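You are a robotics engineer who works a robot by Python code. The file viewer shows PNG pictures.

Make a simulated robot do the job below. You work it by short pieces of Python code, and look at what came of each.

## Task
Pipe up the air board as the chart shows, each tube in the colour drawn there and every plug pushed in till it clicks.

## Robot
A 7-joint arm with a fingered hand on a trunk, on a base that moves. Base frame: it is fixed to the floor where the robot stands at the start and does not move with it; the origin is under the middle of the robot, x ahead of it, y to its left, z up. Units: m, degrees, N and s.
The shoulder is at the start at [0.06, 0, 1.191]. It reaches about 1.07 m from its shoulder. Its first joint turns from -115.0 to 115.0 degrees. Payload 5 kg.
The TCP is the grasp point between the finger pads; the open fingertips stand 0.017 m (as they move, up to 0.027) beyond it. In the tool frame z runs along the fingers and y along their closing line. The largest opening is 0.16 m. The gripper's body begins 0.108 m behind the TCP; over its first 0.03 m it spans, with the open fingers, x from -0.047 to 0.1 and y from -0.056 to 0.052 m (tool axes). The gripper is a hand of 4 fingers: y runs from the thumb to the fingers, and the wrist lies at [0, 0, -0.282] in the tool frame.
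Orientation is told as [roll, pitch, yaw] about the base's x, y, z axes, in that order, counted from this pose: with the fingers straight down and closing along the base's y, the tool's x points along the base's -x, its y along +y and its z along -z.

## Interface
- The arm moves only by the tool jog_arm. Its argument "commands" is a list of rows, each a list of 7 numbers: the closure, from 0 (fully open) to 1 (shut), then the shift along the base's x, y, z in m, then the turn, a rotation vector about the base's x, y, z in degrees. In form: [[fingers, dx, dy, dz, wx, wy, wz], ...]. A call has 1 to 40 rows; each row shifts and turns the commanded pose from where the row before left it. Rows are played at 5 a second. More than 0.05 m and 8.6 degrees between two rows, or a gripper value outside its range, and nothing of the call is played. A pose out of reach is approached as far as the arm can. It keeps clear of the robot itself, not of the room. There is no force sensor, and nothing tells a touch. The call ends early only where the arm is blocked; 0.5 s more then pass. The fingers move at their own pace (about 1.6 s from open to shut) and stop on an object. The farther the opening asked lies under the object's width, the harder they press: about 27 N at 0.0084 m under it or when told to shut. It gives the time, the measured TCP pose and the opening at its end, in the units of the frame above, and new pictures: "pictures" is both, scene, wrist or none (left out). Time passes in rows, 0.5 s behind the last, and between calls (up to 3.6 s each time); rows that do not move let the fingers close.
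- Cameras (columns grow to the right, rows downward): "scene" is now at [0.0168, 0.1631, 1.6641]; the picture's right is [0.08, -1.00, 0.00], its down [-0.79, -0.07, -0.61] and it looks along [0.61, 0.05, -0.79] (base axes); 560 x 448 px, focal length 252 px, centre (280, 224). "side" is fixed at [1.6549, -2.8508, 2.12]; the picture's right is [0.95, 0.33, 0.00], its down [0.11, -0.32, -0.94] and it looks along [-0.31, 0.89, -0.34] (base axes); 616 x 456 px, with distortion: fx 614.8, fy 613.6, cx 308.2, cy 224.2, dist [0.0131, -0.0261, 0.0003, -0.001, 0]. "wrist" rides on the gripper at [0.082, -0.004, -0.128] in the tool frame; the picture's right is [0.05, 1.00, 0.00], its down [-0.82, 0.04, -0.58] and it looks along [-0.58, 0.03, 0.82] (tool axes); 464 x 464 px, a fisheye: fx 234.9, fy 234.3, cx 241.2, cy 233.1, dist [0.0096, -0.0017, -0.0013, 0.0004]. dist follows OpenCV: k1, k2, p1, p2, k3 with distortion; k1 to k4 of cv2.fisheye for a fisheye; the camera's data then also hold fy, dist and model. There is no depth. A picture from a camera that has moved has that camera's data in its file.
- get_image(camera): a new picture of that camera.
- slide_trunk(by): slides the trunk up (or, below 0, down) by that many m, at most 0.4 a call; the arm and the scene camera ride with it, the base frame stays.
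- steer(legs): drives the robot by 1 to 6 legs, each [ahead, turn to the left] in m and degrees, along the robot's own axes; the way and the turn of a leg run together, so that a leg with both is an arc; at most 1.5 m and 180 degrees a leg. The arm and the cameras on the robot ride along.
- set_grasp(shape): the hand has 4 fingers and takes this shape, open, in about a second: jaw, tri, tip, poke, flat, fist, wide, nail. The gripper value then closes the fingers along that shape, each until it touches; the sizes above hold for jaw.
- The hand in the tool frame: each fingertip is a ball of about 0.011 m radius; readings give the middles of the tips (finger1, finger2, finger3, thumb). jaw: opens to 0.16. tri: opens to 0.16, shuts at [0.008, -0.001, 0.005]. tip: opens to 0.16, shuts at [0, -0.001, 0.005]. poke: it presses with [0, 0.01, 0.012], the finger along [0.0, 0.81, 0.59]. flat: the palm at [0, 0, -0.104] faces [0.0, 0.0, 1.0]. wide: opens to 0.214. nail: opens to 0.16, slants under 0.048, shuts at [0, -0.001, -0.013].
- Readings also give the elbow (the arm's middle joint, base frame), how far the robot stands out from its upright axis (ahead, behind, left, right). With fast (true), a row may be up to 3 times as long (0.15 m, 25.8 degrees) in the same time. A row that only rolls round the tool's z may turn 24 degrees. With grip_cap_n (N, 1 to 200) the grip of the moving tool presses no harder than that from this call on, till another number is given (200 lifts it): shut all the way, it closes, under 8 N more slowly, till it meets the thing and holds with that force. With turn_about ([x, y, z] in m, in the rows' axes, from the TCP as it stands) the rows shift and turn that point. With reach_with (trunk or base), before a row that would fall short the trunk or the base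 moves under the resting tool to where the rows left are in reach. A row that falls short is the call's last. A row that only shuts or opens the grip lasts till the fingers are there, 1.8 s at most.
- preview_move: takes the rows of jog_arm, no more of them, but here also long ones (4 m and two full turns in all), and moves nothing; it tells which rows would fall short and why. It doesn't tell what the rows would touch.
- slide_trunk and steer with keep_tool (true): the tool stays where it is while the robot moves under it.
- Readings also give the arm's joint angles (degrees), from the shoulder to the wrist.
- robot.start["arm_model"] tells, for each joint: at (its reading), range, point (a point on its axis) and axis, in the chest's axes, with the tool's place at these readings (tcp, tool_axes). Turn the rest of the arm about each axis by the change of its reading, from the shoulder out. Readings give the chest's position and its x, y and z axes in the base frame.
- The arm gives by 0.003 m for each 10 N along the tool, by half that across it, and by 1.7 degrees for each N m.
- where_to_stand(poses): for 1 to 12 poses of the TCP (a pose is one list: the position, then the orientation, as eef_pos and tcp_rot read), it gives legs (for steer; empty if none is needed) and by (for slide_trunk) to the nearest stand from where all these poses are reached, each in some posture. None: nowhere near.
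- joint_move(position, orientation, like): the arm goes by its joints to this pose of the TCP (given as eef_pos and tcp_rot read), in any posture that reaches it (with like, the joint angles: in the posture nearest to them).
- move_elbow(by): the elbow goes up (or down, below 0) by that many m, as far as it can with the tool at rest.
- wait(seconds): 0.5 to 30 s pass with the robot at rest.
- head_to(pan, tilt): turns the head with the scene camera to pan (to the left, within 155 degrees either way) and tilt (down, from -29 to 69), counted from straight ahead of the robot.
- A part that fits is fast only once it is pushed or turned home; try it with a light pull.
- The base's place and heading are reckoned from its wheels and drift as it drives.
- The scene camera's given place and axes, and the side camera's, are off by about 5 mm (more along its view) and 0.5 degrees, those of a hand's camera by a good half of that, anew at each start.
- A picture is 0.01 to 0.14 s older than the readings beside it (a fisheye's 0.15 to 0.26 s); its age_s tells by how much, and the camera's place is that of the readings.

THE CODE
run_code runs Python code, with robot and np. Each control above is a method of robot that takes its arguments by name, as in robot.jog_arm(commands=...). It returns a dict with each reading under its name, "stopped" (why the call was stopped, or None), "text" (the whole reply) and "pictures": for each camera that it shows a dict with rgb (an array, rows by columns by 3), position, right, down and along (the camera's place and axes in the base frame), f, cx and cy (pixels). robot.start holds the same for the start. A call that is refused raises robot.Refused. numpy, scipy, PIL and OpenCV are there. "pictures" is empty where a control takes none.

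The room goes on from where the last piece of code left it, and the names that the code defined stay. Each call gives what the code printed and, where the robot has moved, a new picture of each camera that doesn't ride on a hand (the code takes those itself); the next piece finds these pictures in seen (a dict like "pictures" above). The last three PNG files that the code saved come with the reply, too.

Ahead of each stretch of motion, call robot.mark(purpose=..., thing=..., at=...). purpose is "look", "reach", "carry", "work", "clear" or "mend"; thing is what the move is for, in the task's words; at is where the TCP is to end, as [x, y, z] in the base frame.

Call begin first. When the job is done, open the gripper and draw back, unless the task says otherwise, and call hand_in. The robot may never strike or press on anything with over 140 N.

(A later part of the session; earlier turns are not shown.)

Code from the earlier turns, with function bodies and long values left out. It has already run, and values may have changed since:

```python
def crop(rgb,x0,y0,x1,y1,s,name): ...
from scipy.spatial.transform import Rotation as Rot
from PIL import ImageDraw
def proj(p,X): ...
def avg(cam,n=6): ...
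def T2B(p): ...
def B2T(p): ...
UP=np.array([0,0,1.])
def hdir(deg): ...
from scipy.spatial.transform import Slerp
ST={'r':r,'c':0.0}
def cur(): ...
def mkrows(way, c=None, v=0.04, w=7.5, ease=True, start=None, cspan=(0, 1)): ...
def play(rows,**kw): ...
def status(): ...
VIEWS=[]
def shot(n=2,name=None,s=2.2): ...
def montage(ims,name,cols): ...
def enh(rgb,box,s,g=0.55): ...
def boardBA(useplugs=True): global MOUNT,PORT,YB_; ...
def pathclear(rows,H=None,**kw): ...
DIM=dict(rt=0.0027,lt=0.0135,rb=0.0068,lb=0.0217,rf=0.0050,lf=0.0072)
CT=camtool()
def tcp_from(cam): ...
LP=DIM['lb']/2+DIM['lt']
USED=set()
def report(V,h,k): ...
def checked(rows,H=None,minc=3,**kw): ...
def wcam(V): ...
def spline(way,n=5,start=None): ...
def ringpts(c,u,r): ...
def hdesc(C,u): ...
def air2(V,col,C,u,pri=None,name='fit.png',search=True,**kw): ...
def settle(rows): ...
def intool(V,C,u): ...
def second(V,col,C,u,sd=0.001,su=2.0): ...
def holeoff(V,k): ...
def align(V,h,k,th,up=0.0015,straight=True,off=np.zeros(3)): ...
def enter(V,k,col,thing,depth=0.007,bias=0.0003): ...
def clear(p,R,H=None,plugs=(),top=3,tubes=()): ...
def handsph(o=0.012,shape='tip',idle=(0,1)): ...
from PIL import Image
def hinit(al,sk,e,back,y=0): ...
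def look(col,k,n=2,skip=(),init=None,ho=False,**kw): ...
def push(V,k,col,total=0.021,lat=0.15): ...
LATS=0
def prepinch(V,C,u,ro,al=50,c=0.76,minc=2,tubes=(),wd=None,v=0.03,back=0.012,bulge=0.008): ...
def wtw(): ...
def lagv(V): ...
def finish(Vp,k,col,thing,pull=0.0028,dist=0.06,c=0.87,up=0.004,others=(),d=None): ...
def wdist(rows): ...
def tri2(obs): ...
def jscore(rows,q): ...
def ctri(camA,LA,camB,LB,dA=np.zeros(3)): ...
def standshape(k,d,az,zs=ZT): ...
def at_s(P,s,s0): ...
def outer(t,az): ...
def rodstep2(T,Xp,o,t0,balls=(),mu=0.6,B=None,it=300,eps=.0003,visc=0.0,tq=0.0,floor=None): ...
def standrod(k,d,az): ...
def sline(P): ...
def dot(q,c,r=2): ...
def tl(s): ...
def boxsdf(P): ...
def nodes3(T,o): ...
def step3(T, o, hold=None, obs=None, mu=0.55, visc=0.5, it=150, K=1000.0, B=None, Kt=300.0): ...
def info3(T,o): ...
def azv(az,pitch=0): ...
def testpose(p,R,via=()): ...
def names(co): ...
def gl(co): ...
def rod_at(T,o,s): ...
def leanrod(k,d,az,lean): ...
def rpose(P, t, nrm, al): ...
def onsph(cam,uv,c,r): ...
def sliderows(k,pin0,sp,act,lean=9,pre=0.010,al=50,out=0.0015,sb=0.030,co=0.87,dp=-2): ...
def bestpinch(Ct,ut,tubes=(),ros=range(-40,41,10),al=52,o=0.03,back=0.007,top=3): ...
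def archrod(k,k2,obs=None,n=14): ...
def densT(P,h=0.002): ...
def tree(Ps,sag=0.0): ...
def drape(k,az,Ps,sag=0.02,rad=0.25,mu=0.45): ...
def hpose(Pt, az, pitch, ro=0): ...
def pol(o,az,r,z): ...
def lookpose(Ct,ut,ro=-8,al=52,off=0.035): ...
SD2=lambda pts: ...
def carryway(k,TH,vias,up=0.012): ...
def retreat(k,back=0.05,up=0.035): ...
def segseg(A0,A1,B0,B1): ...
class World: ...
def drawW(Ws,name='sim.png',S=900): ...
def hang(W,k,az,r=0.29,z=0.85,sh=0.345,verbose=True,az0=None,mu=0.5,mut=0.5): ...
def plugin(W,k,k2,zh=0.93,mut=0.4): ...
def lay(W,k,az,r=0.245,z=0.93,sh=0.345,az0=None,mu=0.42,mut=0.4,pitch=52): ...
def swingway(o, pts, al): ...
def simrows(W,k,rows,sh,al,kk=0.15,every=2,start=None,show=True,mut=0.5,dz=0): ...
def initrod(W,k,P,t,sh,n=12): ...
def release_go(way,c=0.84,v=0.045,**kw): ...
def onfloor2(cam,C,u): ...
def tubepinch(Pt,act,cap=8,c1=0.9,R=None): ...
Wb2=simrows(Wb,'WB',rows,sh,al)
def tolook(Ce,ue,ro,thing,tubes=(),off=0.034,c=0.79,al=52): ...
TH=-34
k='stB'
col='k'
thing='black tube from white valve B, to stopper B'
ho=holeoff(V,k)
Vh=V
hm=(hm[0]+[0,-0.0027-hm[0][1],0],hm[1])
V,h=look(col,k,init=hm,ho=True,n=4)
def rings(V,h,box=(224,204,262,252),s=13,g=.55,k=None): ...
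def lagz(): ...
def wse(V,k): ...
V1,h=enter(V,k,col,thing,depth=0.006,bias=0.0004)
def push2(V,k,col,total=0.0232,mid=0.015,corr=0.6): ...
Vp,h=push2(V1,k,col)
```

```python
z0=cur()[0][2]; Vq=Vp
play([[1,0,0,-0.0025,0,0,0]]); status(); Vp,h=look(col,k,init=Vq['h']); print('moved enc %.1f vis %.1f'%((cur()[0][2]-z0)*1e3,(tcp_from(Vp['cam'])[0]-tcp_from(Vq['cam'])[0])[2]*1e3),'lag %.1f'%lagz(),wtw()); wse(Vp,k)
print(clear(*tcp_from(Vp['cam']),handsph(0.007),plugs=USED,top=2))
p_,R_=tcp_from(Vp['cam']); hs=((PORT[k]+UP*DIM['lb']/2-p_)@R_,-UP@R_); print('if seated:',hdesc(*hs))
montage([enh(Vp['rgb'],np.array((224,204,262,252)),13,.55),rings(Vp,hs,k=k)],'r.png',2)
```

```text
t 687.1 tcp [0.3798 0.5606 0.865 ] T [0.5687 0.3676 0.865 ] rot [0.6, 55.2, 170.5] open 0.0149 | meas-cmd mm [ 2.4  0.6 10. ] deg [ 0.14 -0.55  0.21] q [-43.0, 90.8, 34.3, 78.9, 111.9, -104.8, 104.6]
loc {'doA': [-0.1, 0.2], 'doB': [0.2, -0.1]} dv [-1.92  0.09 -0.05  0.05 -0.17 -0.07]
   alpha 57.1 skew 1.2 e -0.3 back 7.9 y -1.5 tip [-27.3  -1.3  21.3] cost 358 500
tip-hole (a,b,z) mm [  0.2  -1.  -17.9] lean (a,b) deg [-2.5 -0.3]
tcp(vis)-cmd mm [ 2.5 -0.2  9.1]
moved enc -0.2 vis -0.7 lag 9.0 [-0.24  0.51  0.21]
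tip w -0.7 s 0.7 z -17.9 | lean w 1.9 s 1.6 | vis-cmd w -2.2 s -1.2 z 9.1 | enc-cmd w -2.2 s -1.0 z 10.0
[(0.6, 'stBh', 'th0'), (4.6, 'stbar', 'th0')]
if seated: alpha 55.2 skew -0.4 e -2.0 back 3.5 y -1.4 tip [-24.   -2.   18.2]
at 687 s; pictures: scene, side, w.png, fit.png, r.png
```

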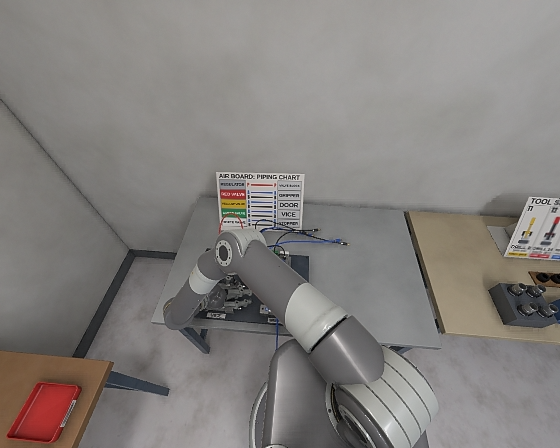

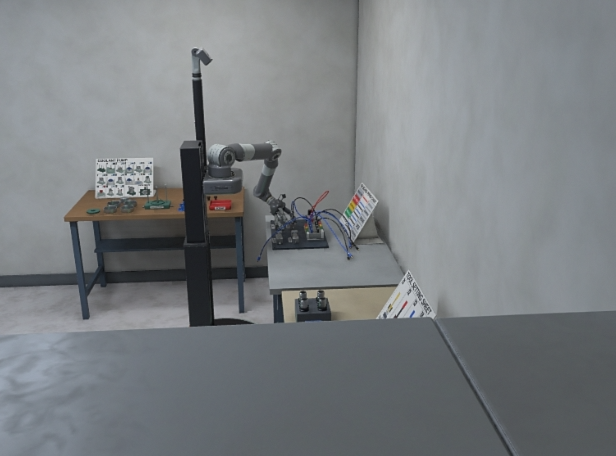

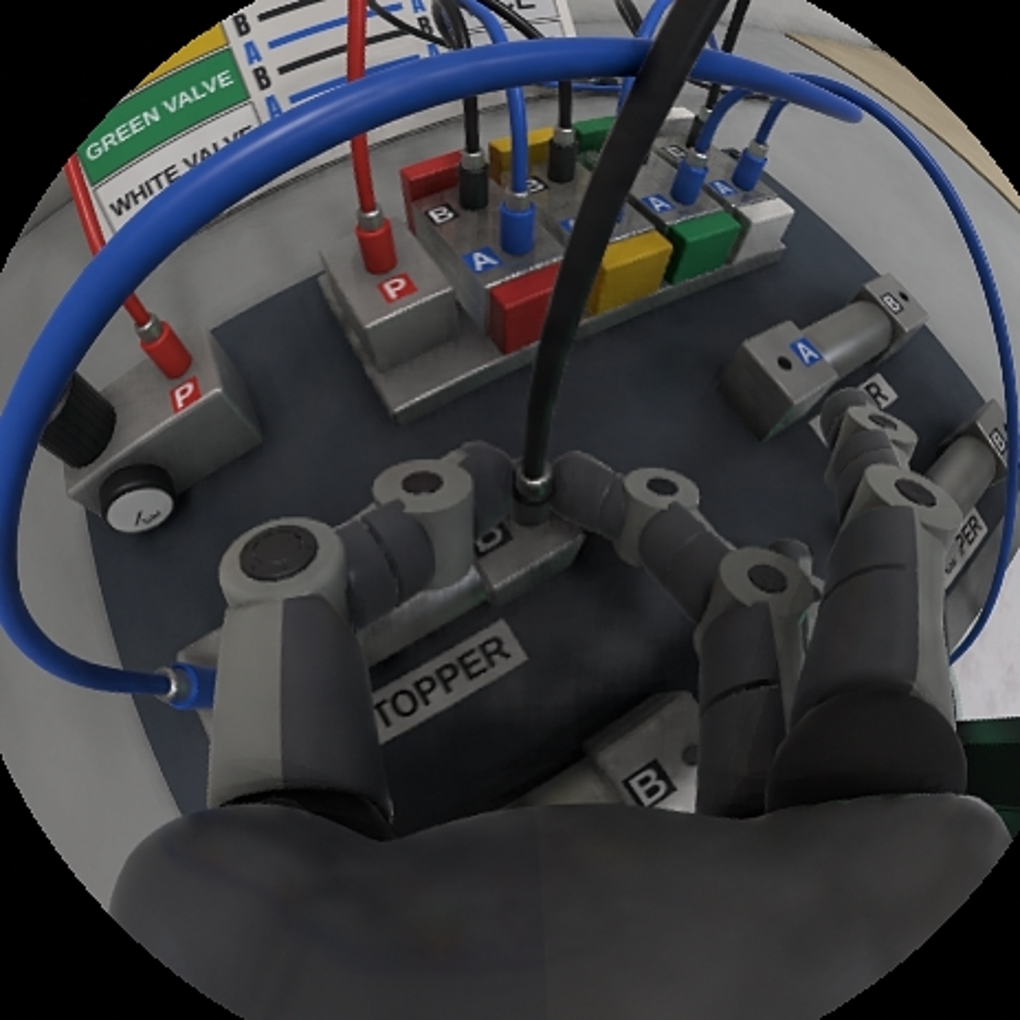

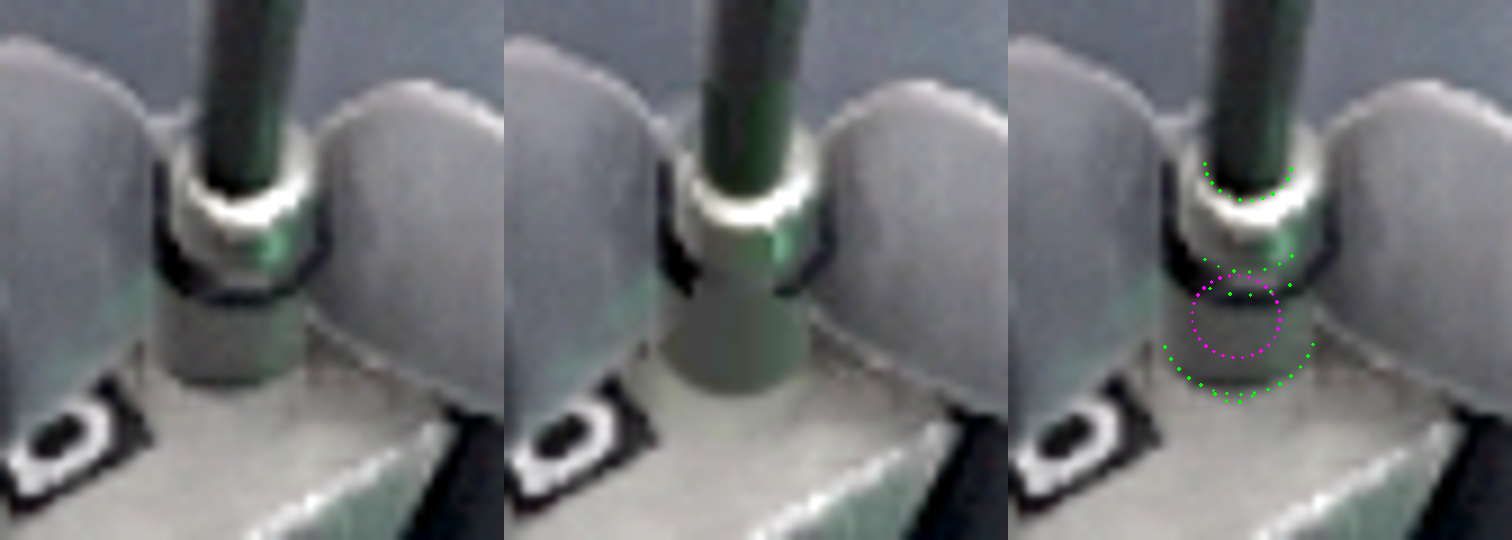

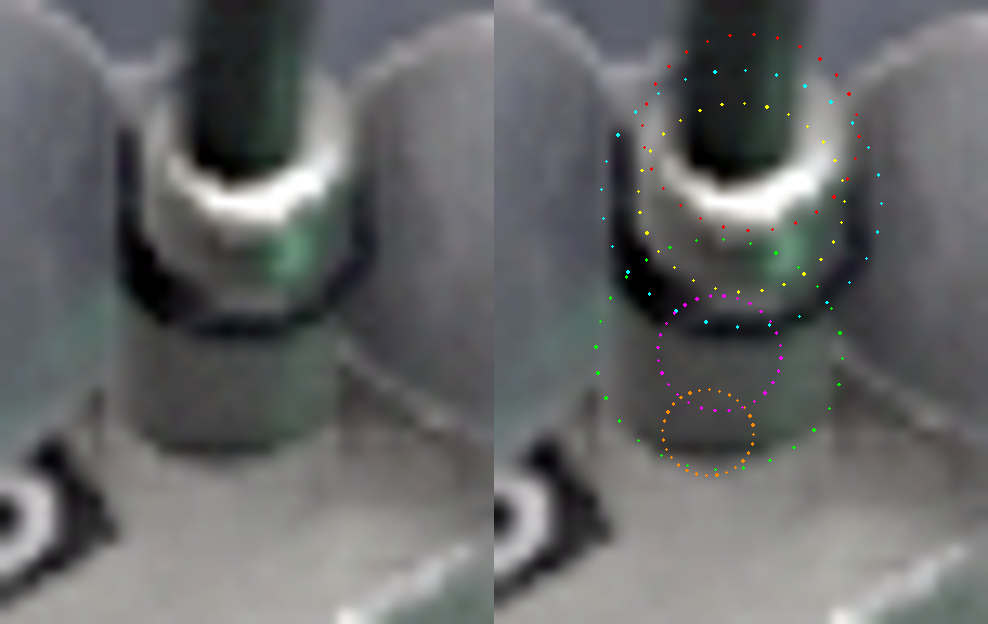

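```python
bx=np.array((218,198,268,252))
montage([enh(v['rgb'],bx,10,.6) for v in (V1,Vq,Vp)],'r.png',3)
for v in (V1,Vq,Vp): print(np.round(v['tips'][[1,3]]*1e3,1).tolist(),v['open'],np.round(tcp_from(v['cam'])[0],4),v['eef'][0])
```

```text
[[-0.7, 11.8, 3.8], [0.3, -18.1, 3.5]] 0.0148 [0.3792 0.5599 0.8761] [0.3799 0.5602 0.8757]
[[-0.7, 11.8, 3.8], [-0.3, -17.8, 2.5]] 0.0149 [0.3794 0.5603 0.8648] [0.3798 0.5601 0.8652]
[[-0.7, 11.8, 3.8], [-0.3, -17.8, 2.5]] 0.0149 [0.3798 0.5607 0.864 ] [0.3798 0.5606 0.865 ]
at 687 s; pictures: r.png
```

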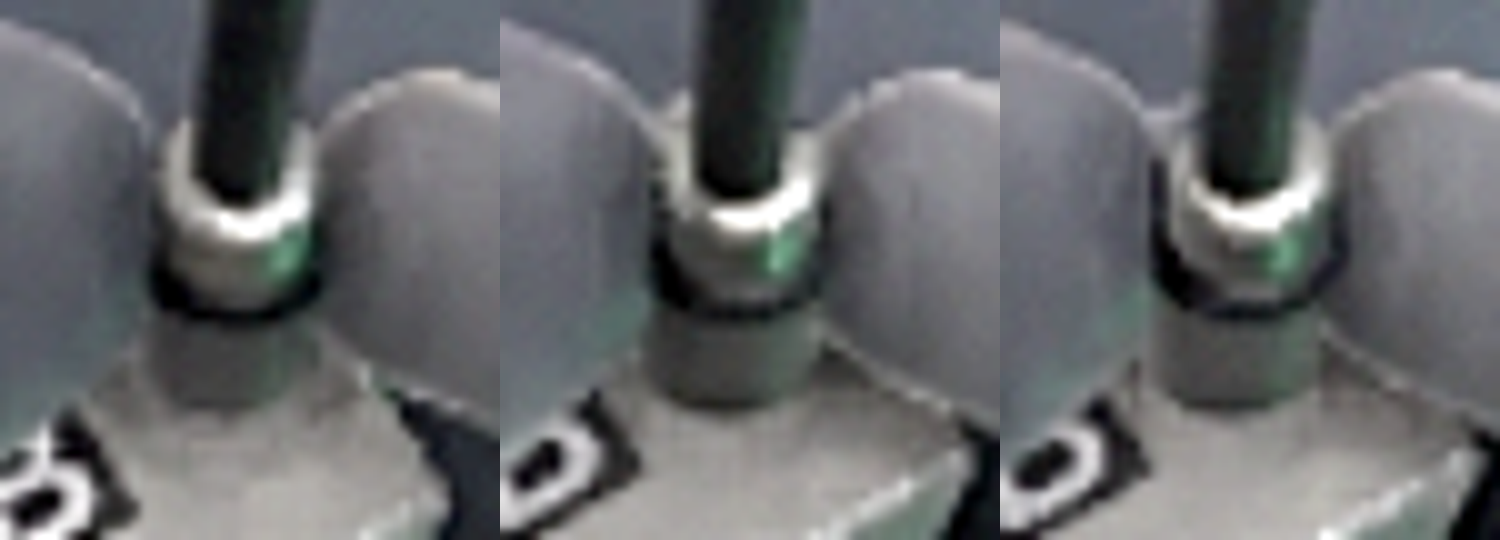

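```python
d=retreat(k); ST['l0']=0.0003
W_=finish(Vp,k,col,thing,others=[('stA','b')],d=d)
```

```text
retreat (1.3, 'plug stB', 'th0')
PULL rise enc 1.6 vis 1.3 lag -1.2
((5.5, 'plug stB', 'th0'), 0) every row is in reach
t 690.0 tcp [0.3389 0.5671 0.9308] T [0.5335 0.3896 0.9308] rot [1.0, 54.6, 170.6] open 0.0202 | meas-cmd mm [ 1.9 -0.3 -0.2] deg [ 0.01  0.08 -0.02] q [-45.1, 82.5, 36.8, 85.9, 120.4, -109.2, 107.6]
loc {'viA': [-0.1, 0.1], 'viB': [0.4, -0.2], 'doA': [-0.1, 0.1], 'doB': [0.2, 0.1], 'grA': [-0.2, 0.1], 'grB': [-0.1, -0.1]} dv [-0.85 -0.34 -0.56  0.19  0.08 -0.07]
stB gap -0.4 lean [-0.1  1.8] cost 386
stA gap -3.9 lean [-0.4 -1.8] cost 449
at 690 s; pictures: scene, side, w.png, seat.png
```

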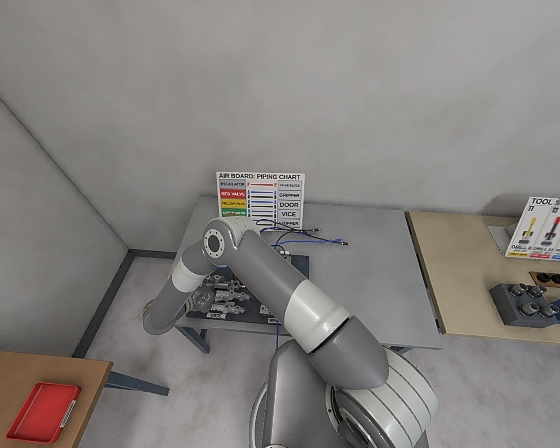

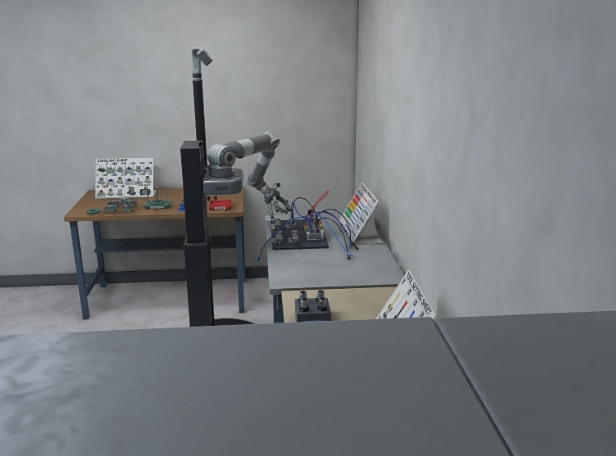

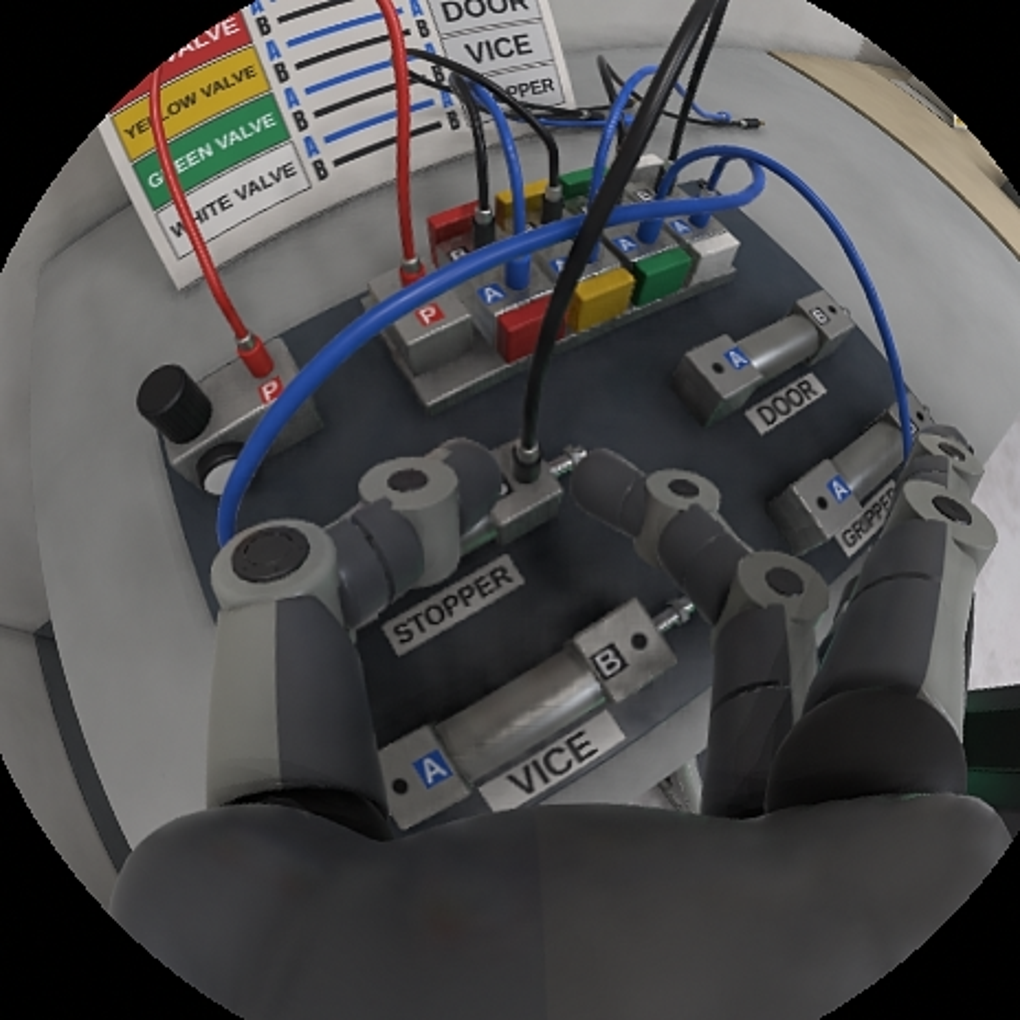

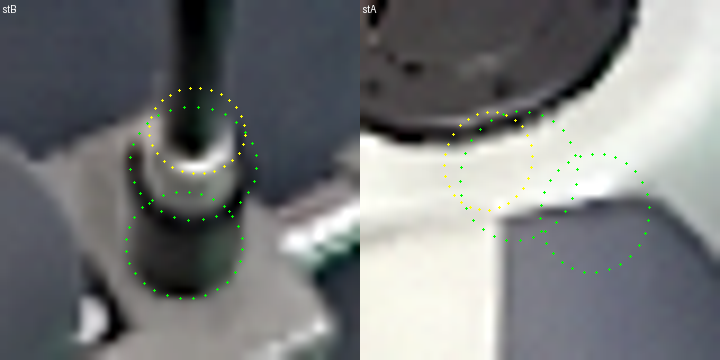

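```python
SDn=avg('side',6); crop(SDn['rgb'],230,170,370,290,7,'sd.png')
SC=avg('scene',4); crop(SC['rgb'],190,230,350,370,7,'sc.png')
Ce=np.array([0.356,0.171,0.700]); print(proj(SC,T2B(Ce)),proj(SDn,T2B(Ce)))
# earlier wrist views of the GA plug
for i in (243,250,251,252,253):
    v=VIEWS[i]; print(i,np.round(B2T(v['eef'][0]),3),np.round(proj(wcam(v),T2B(Ce))*2.2))
```

```text
[279.0244 350.0986] [259.7144 254.7437]
243 [0.368 0.279 0.762] [774. 389.]
250 [0.356 0.289 0.797] [755. 364.]
251 [0.356 0.289 0.797] [755. 364.]
252 [0.363 0.283 0.759] [776. 389.]
253 [0.362 0.284 0.756] [781. 387.]
at 690 s; pictures: sd.png, sc.png
```

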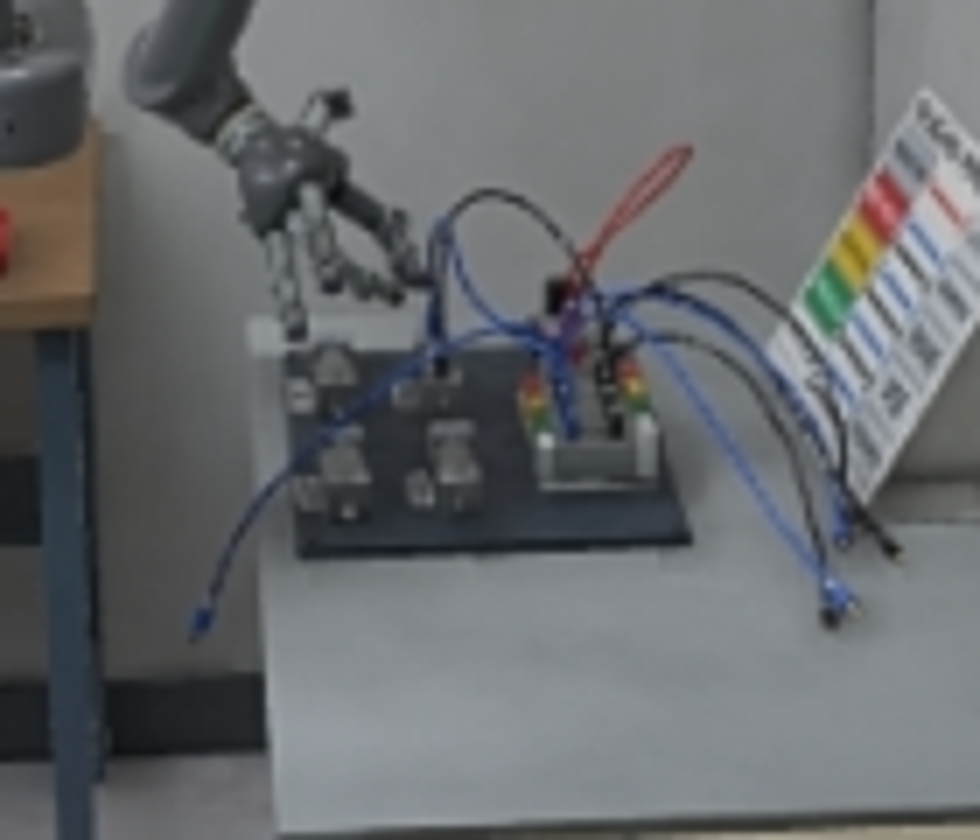

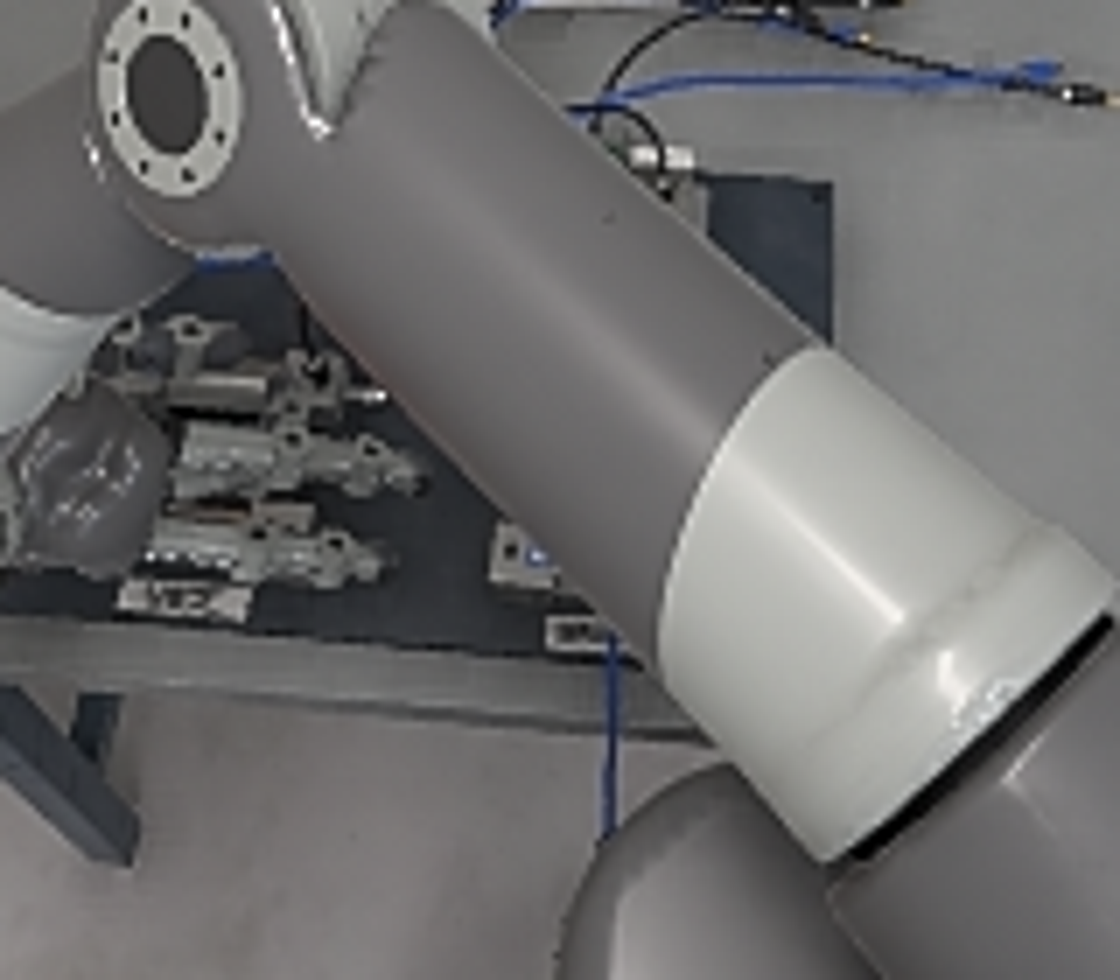

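```python
v=VIEWS[251]; X,res=tri2([(wcam(v),np.array([753,367])/2.2-0.27),(SDn,np.array(SD2([(202,627)])[0]))]); print(np.round(B2T(X),4),res)
Cg,ug=air2(v,'b',X,T2B(azv(182,64)),name='fit.png')
Ce=B2T(X)+[-0.001,0,0.004]; ue=B2T(ug)
W1_=plugin(Wb2,'WB','stB'); own=[(n_,P_) for n_,P_ in W1_.tubes()]; print([n_ for n_,_ in own],np.round(W1_.X('GA')[-2],3))
print(bestpinch(Ce,ue,al=54,ros=range(-20,41,5),o=0.02,top=8))
```

```text
[0.353  0.1692 0.6916] [[0.1, 0.4], [0.1, 0.0]]
air: T [0.3527 0.1678 0.69  ] head 206.5 pitch 65.8 score 33 rms 0.47 n 73 [0.2 2.9 5.9 1.  1. ]
air2: T [0.3533 0.1686 0.6903] head 207.3 pitch 68.6 cost 260 n 353 dist 0.2824
['WA', 'GA', 'WB'] [0.348 0.177 0.698]
[((30.9, 'table', 'thn'), 20, 0.504), ((29.8, 'table', 'f10'), 15, 0.492), ((29.3, 'table', 'thn'), 25, 0.517), ((27.8, 'table', 'thn'), 30, 0.53), ((26.5, 'table', 'thn'), 35, 0.544), ((23.1, 'table', 'thk2'), 40, 0.559), ((21.8, 'table', 'f10'), 10, 0.482), ((13.9, 'table', 'f10'), 5, 0.472)]
at 690 s; pictures: fit.png
```

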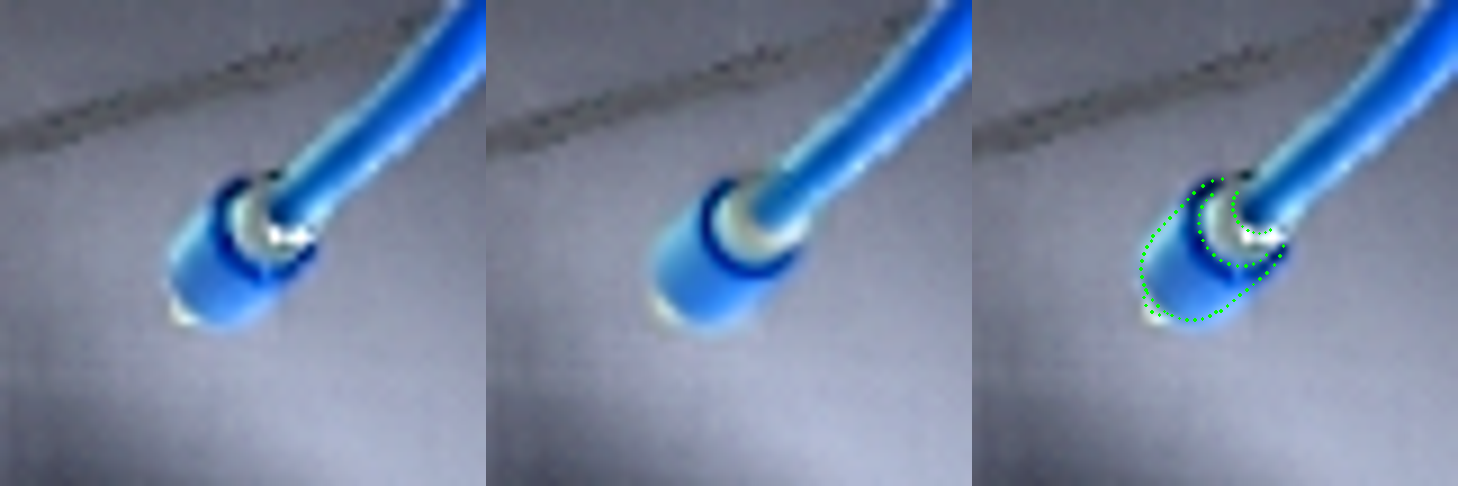

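```python
pl,Rl=lookpose(Ce,ue,20,54,0.035); print(np.round(B2T(pl),3),np.round(B2T(Rl[:,2]),2),np.round(B2T(Rl[:,0]),2))
p0,Ra=ST['cmd']; sl=Slerp([0,1],Rot.from_matrix([Ra,Rl]))
GAo=W1_.X('GA')+ (Ce-W1_.X('GA')[-2])*np.linspace(0,1,len(W1_.X('GA')))[:,None]**2
TUB=[('GA',T2B(densT(GAo,0.005)))]+W1_.tubes(skip=('GA',))
way=[(T2B(np.array([0.43,0.37,0.925])),sl(0.3).as_matrix()),(T2B(np.array([0.34,0.295,0.85])),sl(0.65).as_matrix()),(T2B(np.array([0.315,0.215,0.77])),sl(0.92).as_matrix()),(pl,Rl)]
rows=settle(mkrows(spline(way),c=0.79,v=0.045,w=7.5))
print(jscore(rows,ST['r']['joint angles']),wdist(rows)); print(checked(rows,plugs=USED,tubes=TUB)); print(pathclear(rows[3:],plugs=USED,tubes=TUB))
```

```text
[0.334 0.178 0.735] [ 0.51 -0.24 -0.82] [ 0.82 -0.14  0.55]
q6 91 err 0.000 q1max -41 q5max 122 elz 1.27-1.41 (0.482, 9, 0.612)
rows 12 clear ((23.8, 'GA', 'th0'), 10) every row is in reach
True
((-58.7, 'table', 'thn'), 7)
at 690 s; pictures: scene, side
```

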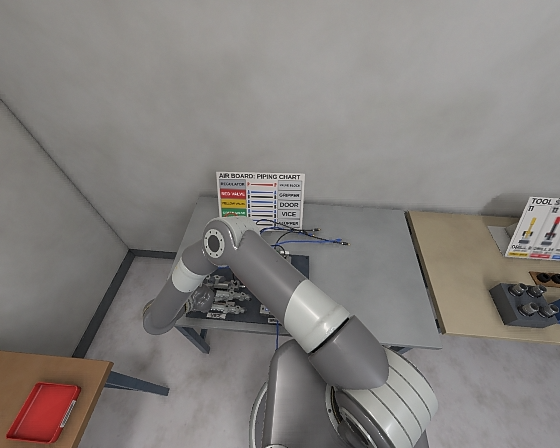

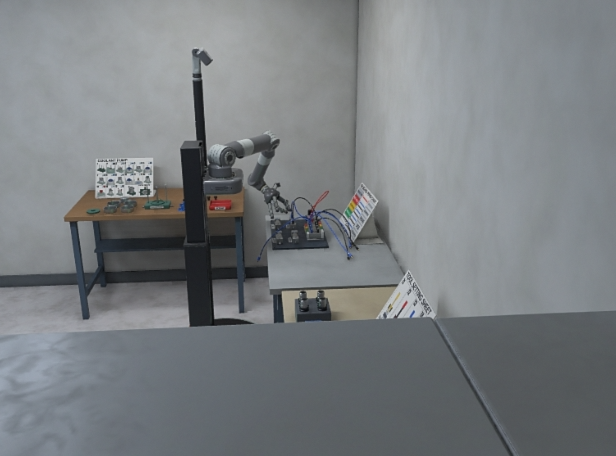

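```python
robot.mark(purpose='reach',thing='blue plug of the tube from green valve A',at=[float(x) for x in pl+Rl[:,2]*0.035]); play(rows); status(); robot.get_image(camera='wrist'); V=shot(3,'w.png')
SDn=avg('side',6); crop(SDn['rgb'],230,170,370,290,7,'sd.png')
C,u=air2(V,'b',T2B(Ce),T2B(ue)); intool(V,C,u)
```

```text
t 692.7 tcp [0.2392 0.2944 0.7369] T [0.3352 0.1775 0.7369] rot [8.8, 33.5, -166.7] open 0.0325 | meas-cmd mm [1.4 0.1 1.6] deg [-0.14 -0.09 -0.12] q [-39.8, 101.2, 27.3, 115.2, 83.0, -91.3, 125.0]
air: T [0.3539 0.1717 0.6986] head 208.8 pitch 64.8 score 43 rms 0.37 n 77 [0.3 0.4 2.6 0.7 0.4]
air2: T [0.3542 0.1715 0.6969] head 208.3 pitch 65.6 cost 536 n 671 dist 0.1917
in tool: alpha 56.7 skew 1.5 | e 28.9 back 24.9 y -1.6
at 693 s; pictures: scene, side, w.png, sd.png, fit.png
```

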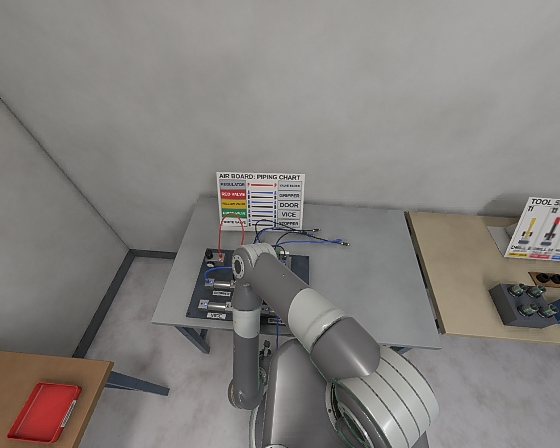

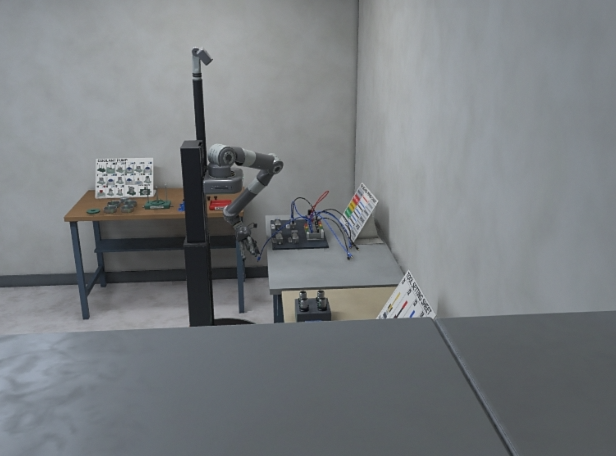

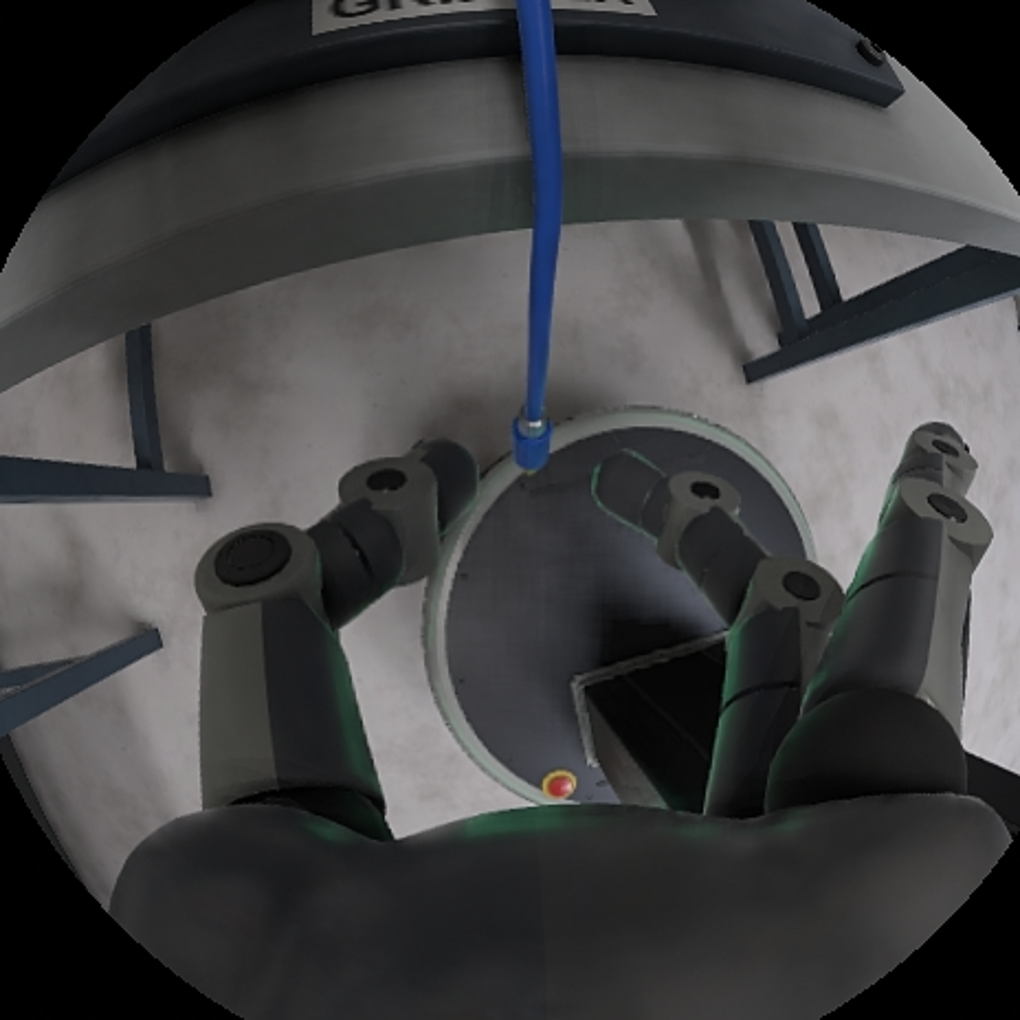

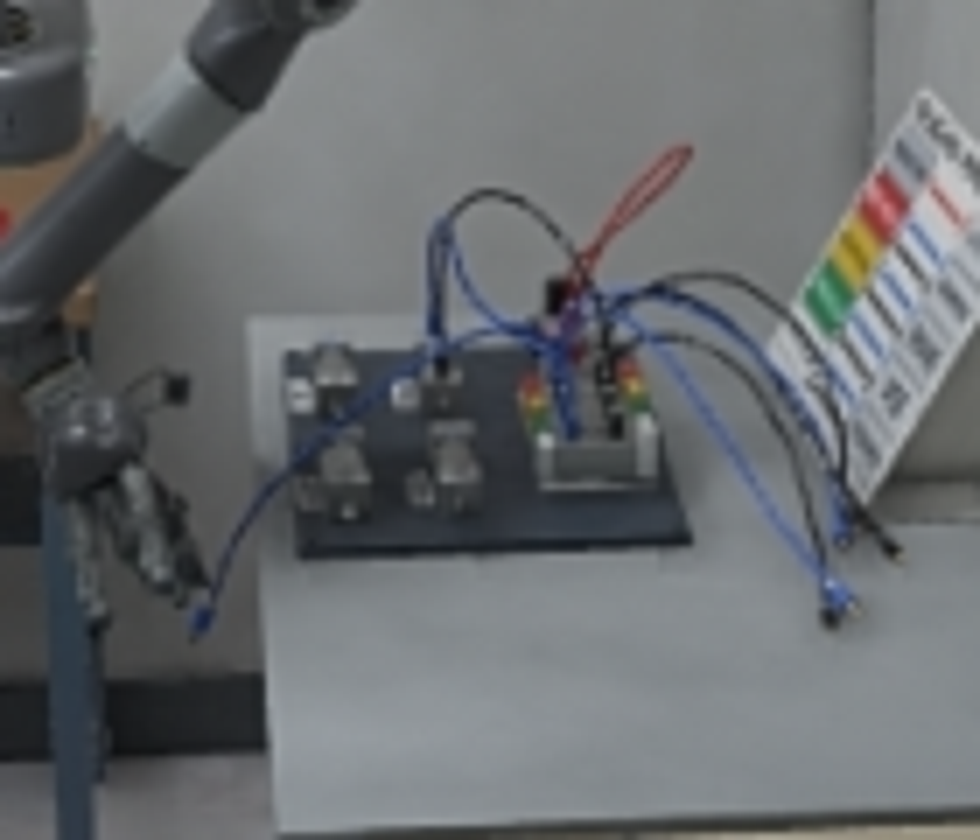

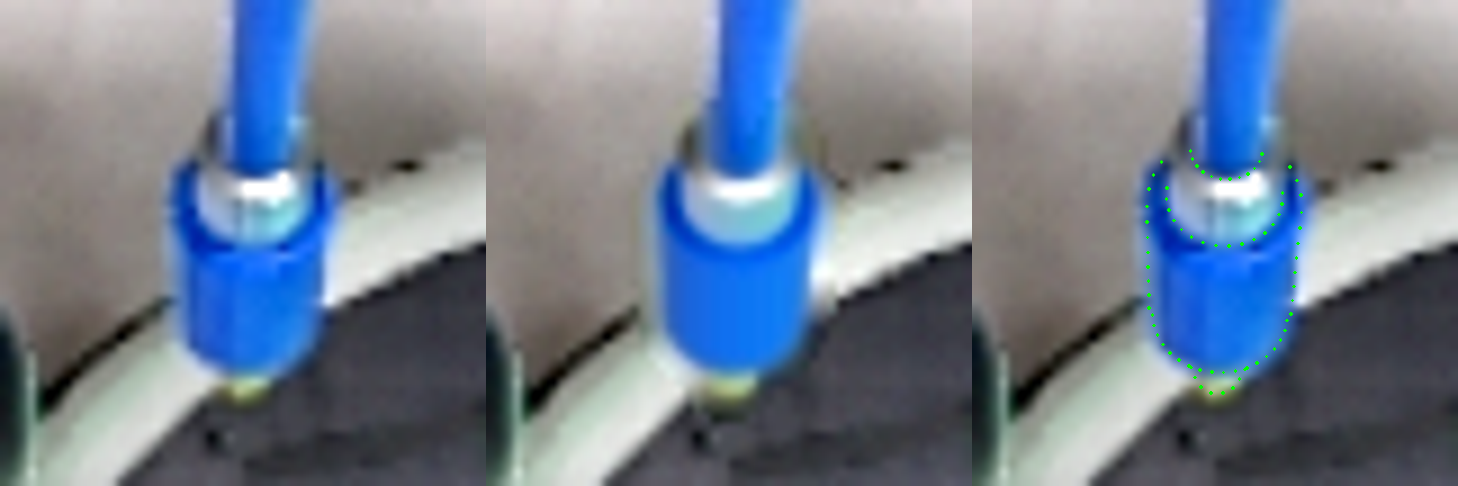

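```python
cam=wcam(V); X,res=tri2([(cam,proj(cam,C)),(SDn,np.array(SD2([(202,621)])[0]))]); print(np.round(B2T(X),4),res,np.linalg.norm(X-cam['position']))
d=C-cam['position']; C=cam['position']+d/np.linalg.norm(d)*(np.linalg.norm(d)+np.linalg.norm(X-cam['position']))/2; Vl,Cl=V,C.copy()
V=prepinch(V,C,u,20,al=54,c=0.81,bulge=0,v=0.02,back=0.010)
if V is not None: C,u=second(V,'b',C,u); print(np.round(B2T(tri2([(wcam(V),proj(wcam(V),C)),(cam,proj(cam,Cl))])[0]),4))
```

```text
[0.3535 0.1714 0.6964] [[0.2, 0.9], [0.1, -0.0]] 0.1921493007747199
at pinch [(26.0, 'table', 'thn'), (53.0, 'plate', 'thn'), (74.5, 'grAh', 'cam')]
rows 4 clear ((29.1, 'table', 'thn'), 2) every row is in reach
t 693.9 tcp [0.2617 0.2951 0.7112] T [0.3562 0.1694 0.7112] rot [9.8, 30.6, -165.2] open 0.0304 | meas-cmd mm [ 2.8 -0.4  0.9] deg [-0.18 -0.2  -0.17] q [-35.6, 102.1, 25.1, 112.6, 77.4, -85.5, 117.7]
in tool: alpha 53.9 skew -0.1 | e 0.5 back 10.6 y -2.8
air: T [0.3527 0.1694 0.6973] head 204.2 pitch 65.1 score 33 rms 0.59 n 76 [0.1 0.1 0.3 0.4 0.4]
air2: T [0.3554 0.1715 0.7118] head 212.4 pitch 72.0 cost 709 n 712 dist 0.1515
in tool: alpha 47.4 skew -1.1 | e -3.9 back -4.0 y -0.9
air2: T [0.3533 0.1694 0.6973] head 210.3 pitch 67.5 cost 726 n 670 dist 0.1662
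in tool: alpha 51.8 skew -0.1 | e -0.4 back 10.5 y -0.4
[0.3538 0.1714 0.7023]
at 694 s; pictures: scene, side, w.png, fit.png
```

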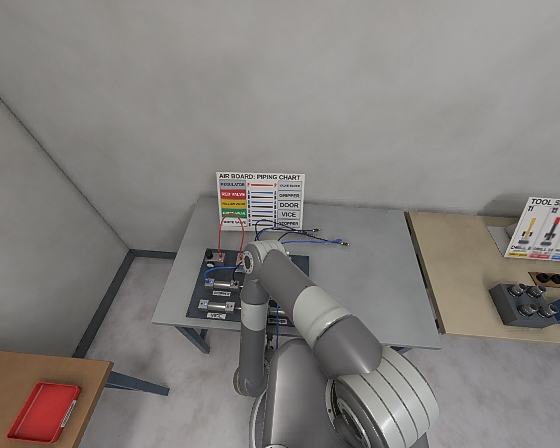

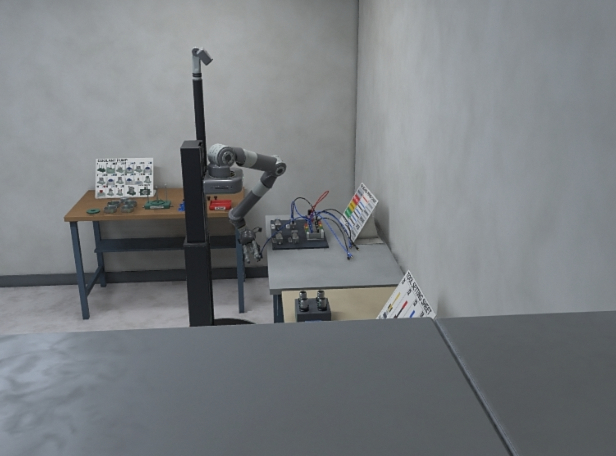

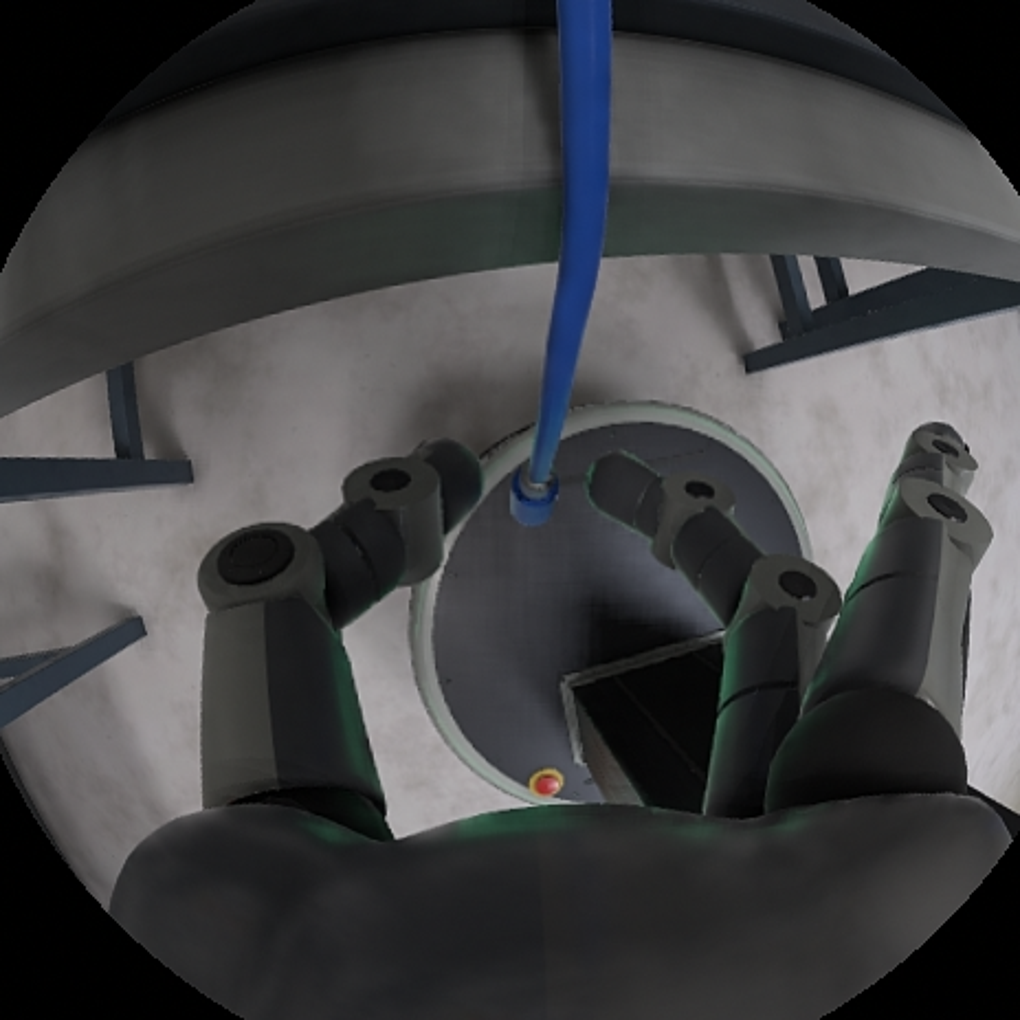

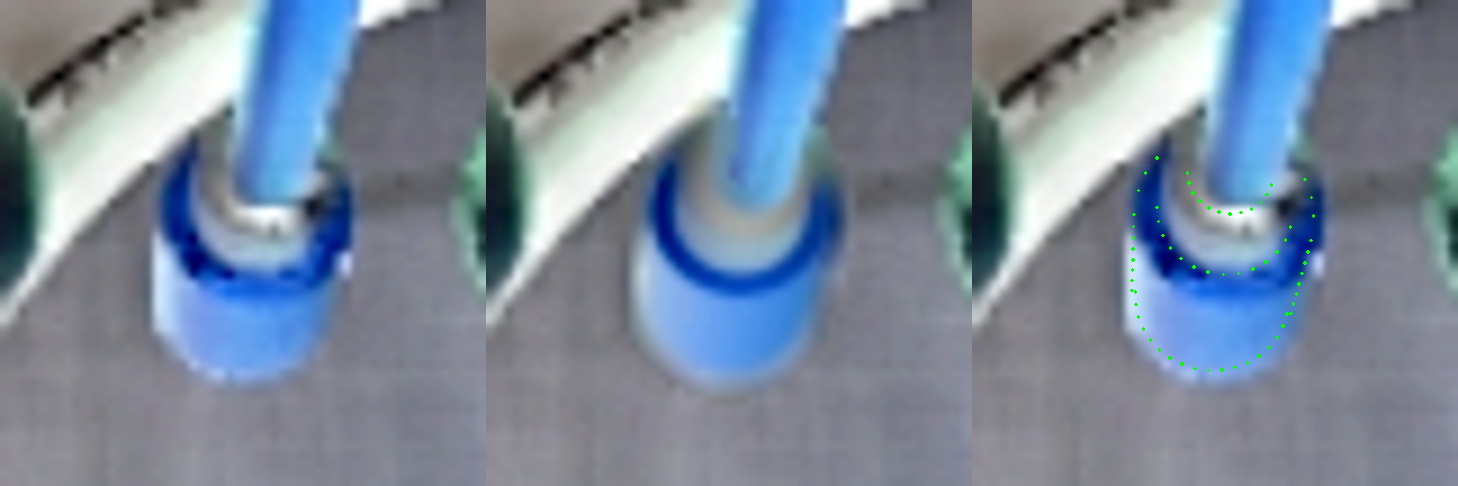

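```python
SD3=avg('side',10); 
a_=Image.fromarray(SDn['rgb'][232:272,240:275]).resize((700,800),Image.BICUBIC); b_=Image.fromarray(SD3['rgb'][232:272,240:275]).resize((700,800),Image.BICUBIC)
p_,R_=tcp_from(wcam(V)); d_=ImageDraw.Draw(b_)
for t in V['tips']:
    q=(proj(SD3,p_+R_@t)-[.75,-3.0]-[240,232]+.5)*20; d_.ellipse([q[0]-4,q[1]-4,q[0]+4,q[1]+4],outline=(255,0,0))
for Q,cl in ((C,(0,255,0)),(C+u*LP,(255,255,0))):
    q=(proj(SD3,Q)-[.75,-3.0]-[240,232]+.5)*20; d_.ellipse([q[0]-4,q[1]-4,q[0]+4,q[1]+4],outline=cl); ImageDraw.Draw(a_).ellipse([q[0]-4,q[1]-4,q[0]+4,q[1]+4],outline=cl)
montage([a_,b_],'sd.png',2)
V2=shot(6); C2,u2=air2(V2,'b',C,u,search=False); intool(V2,C2,u2)
```

```text
air2: T [0.3558 0.1704 0.7095] head 226.7 pitch 73.4 cost 636 n 649 dist 0.1539
in tool: alpha 44.0 skew 1.8 | e -2.5 back -2.0 y -0.1
at 694 s; pictures: sd.png, fit.png
```

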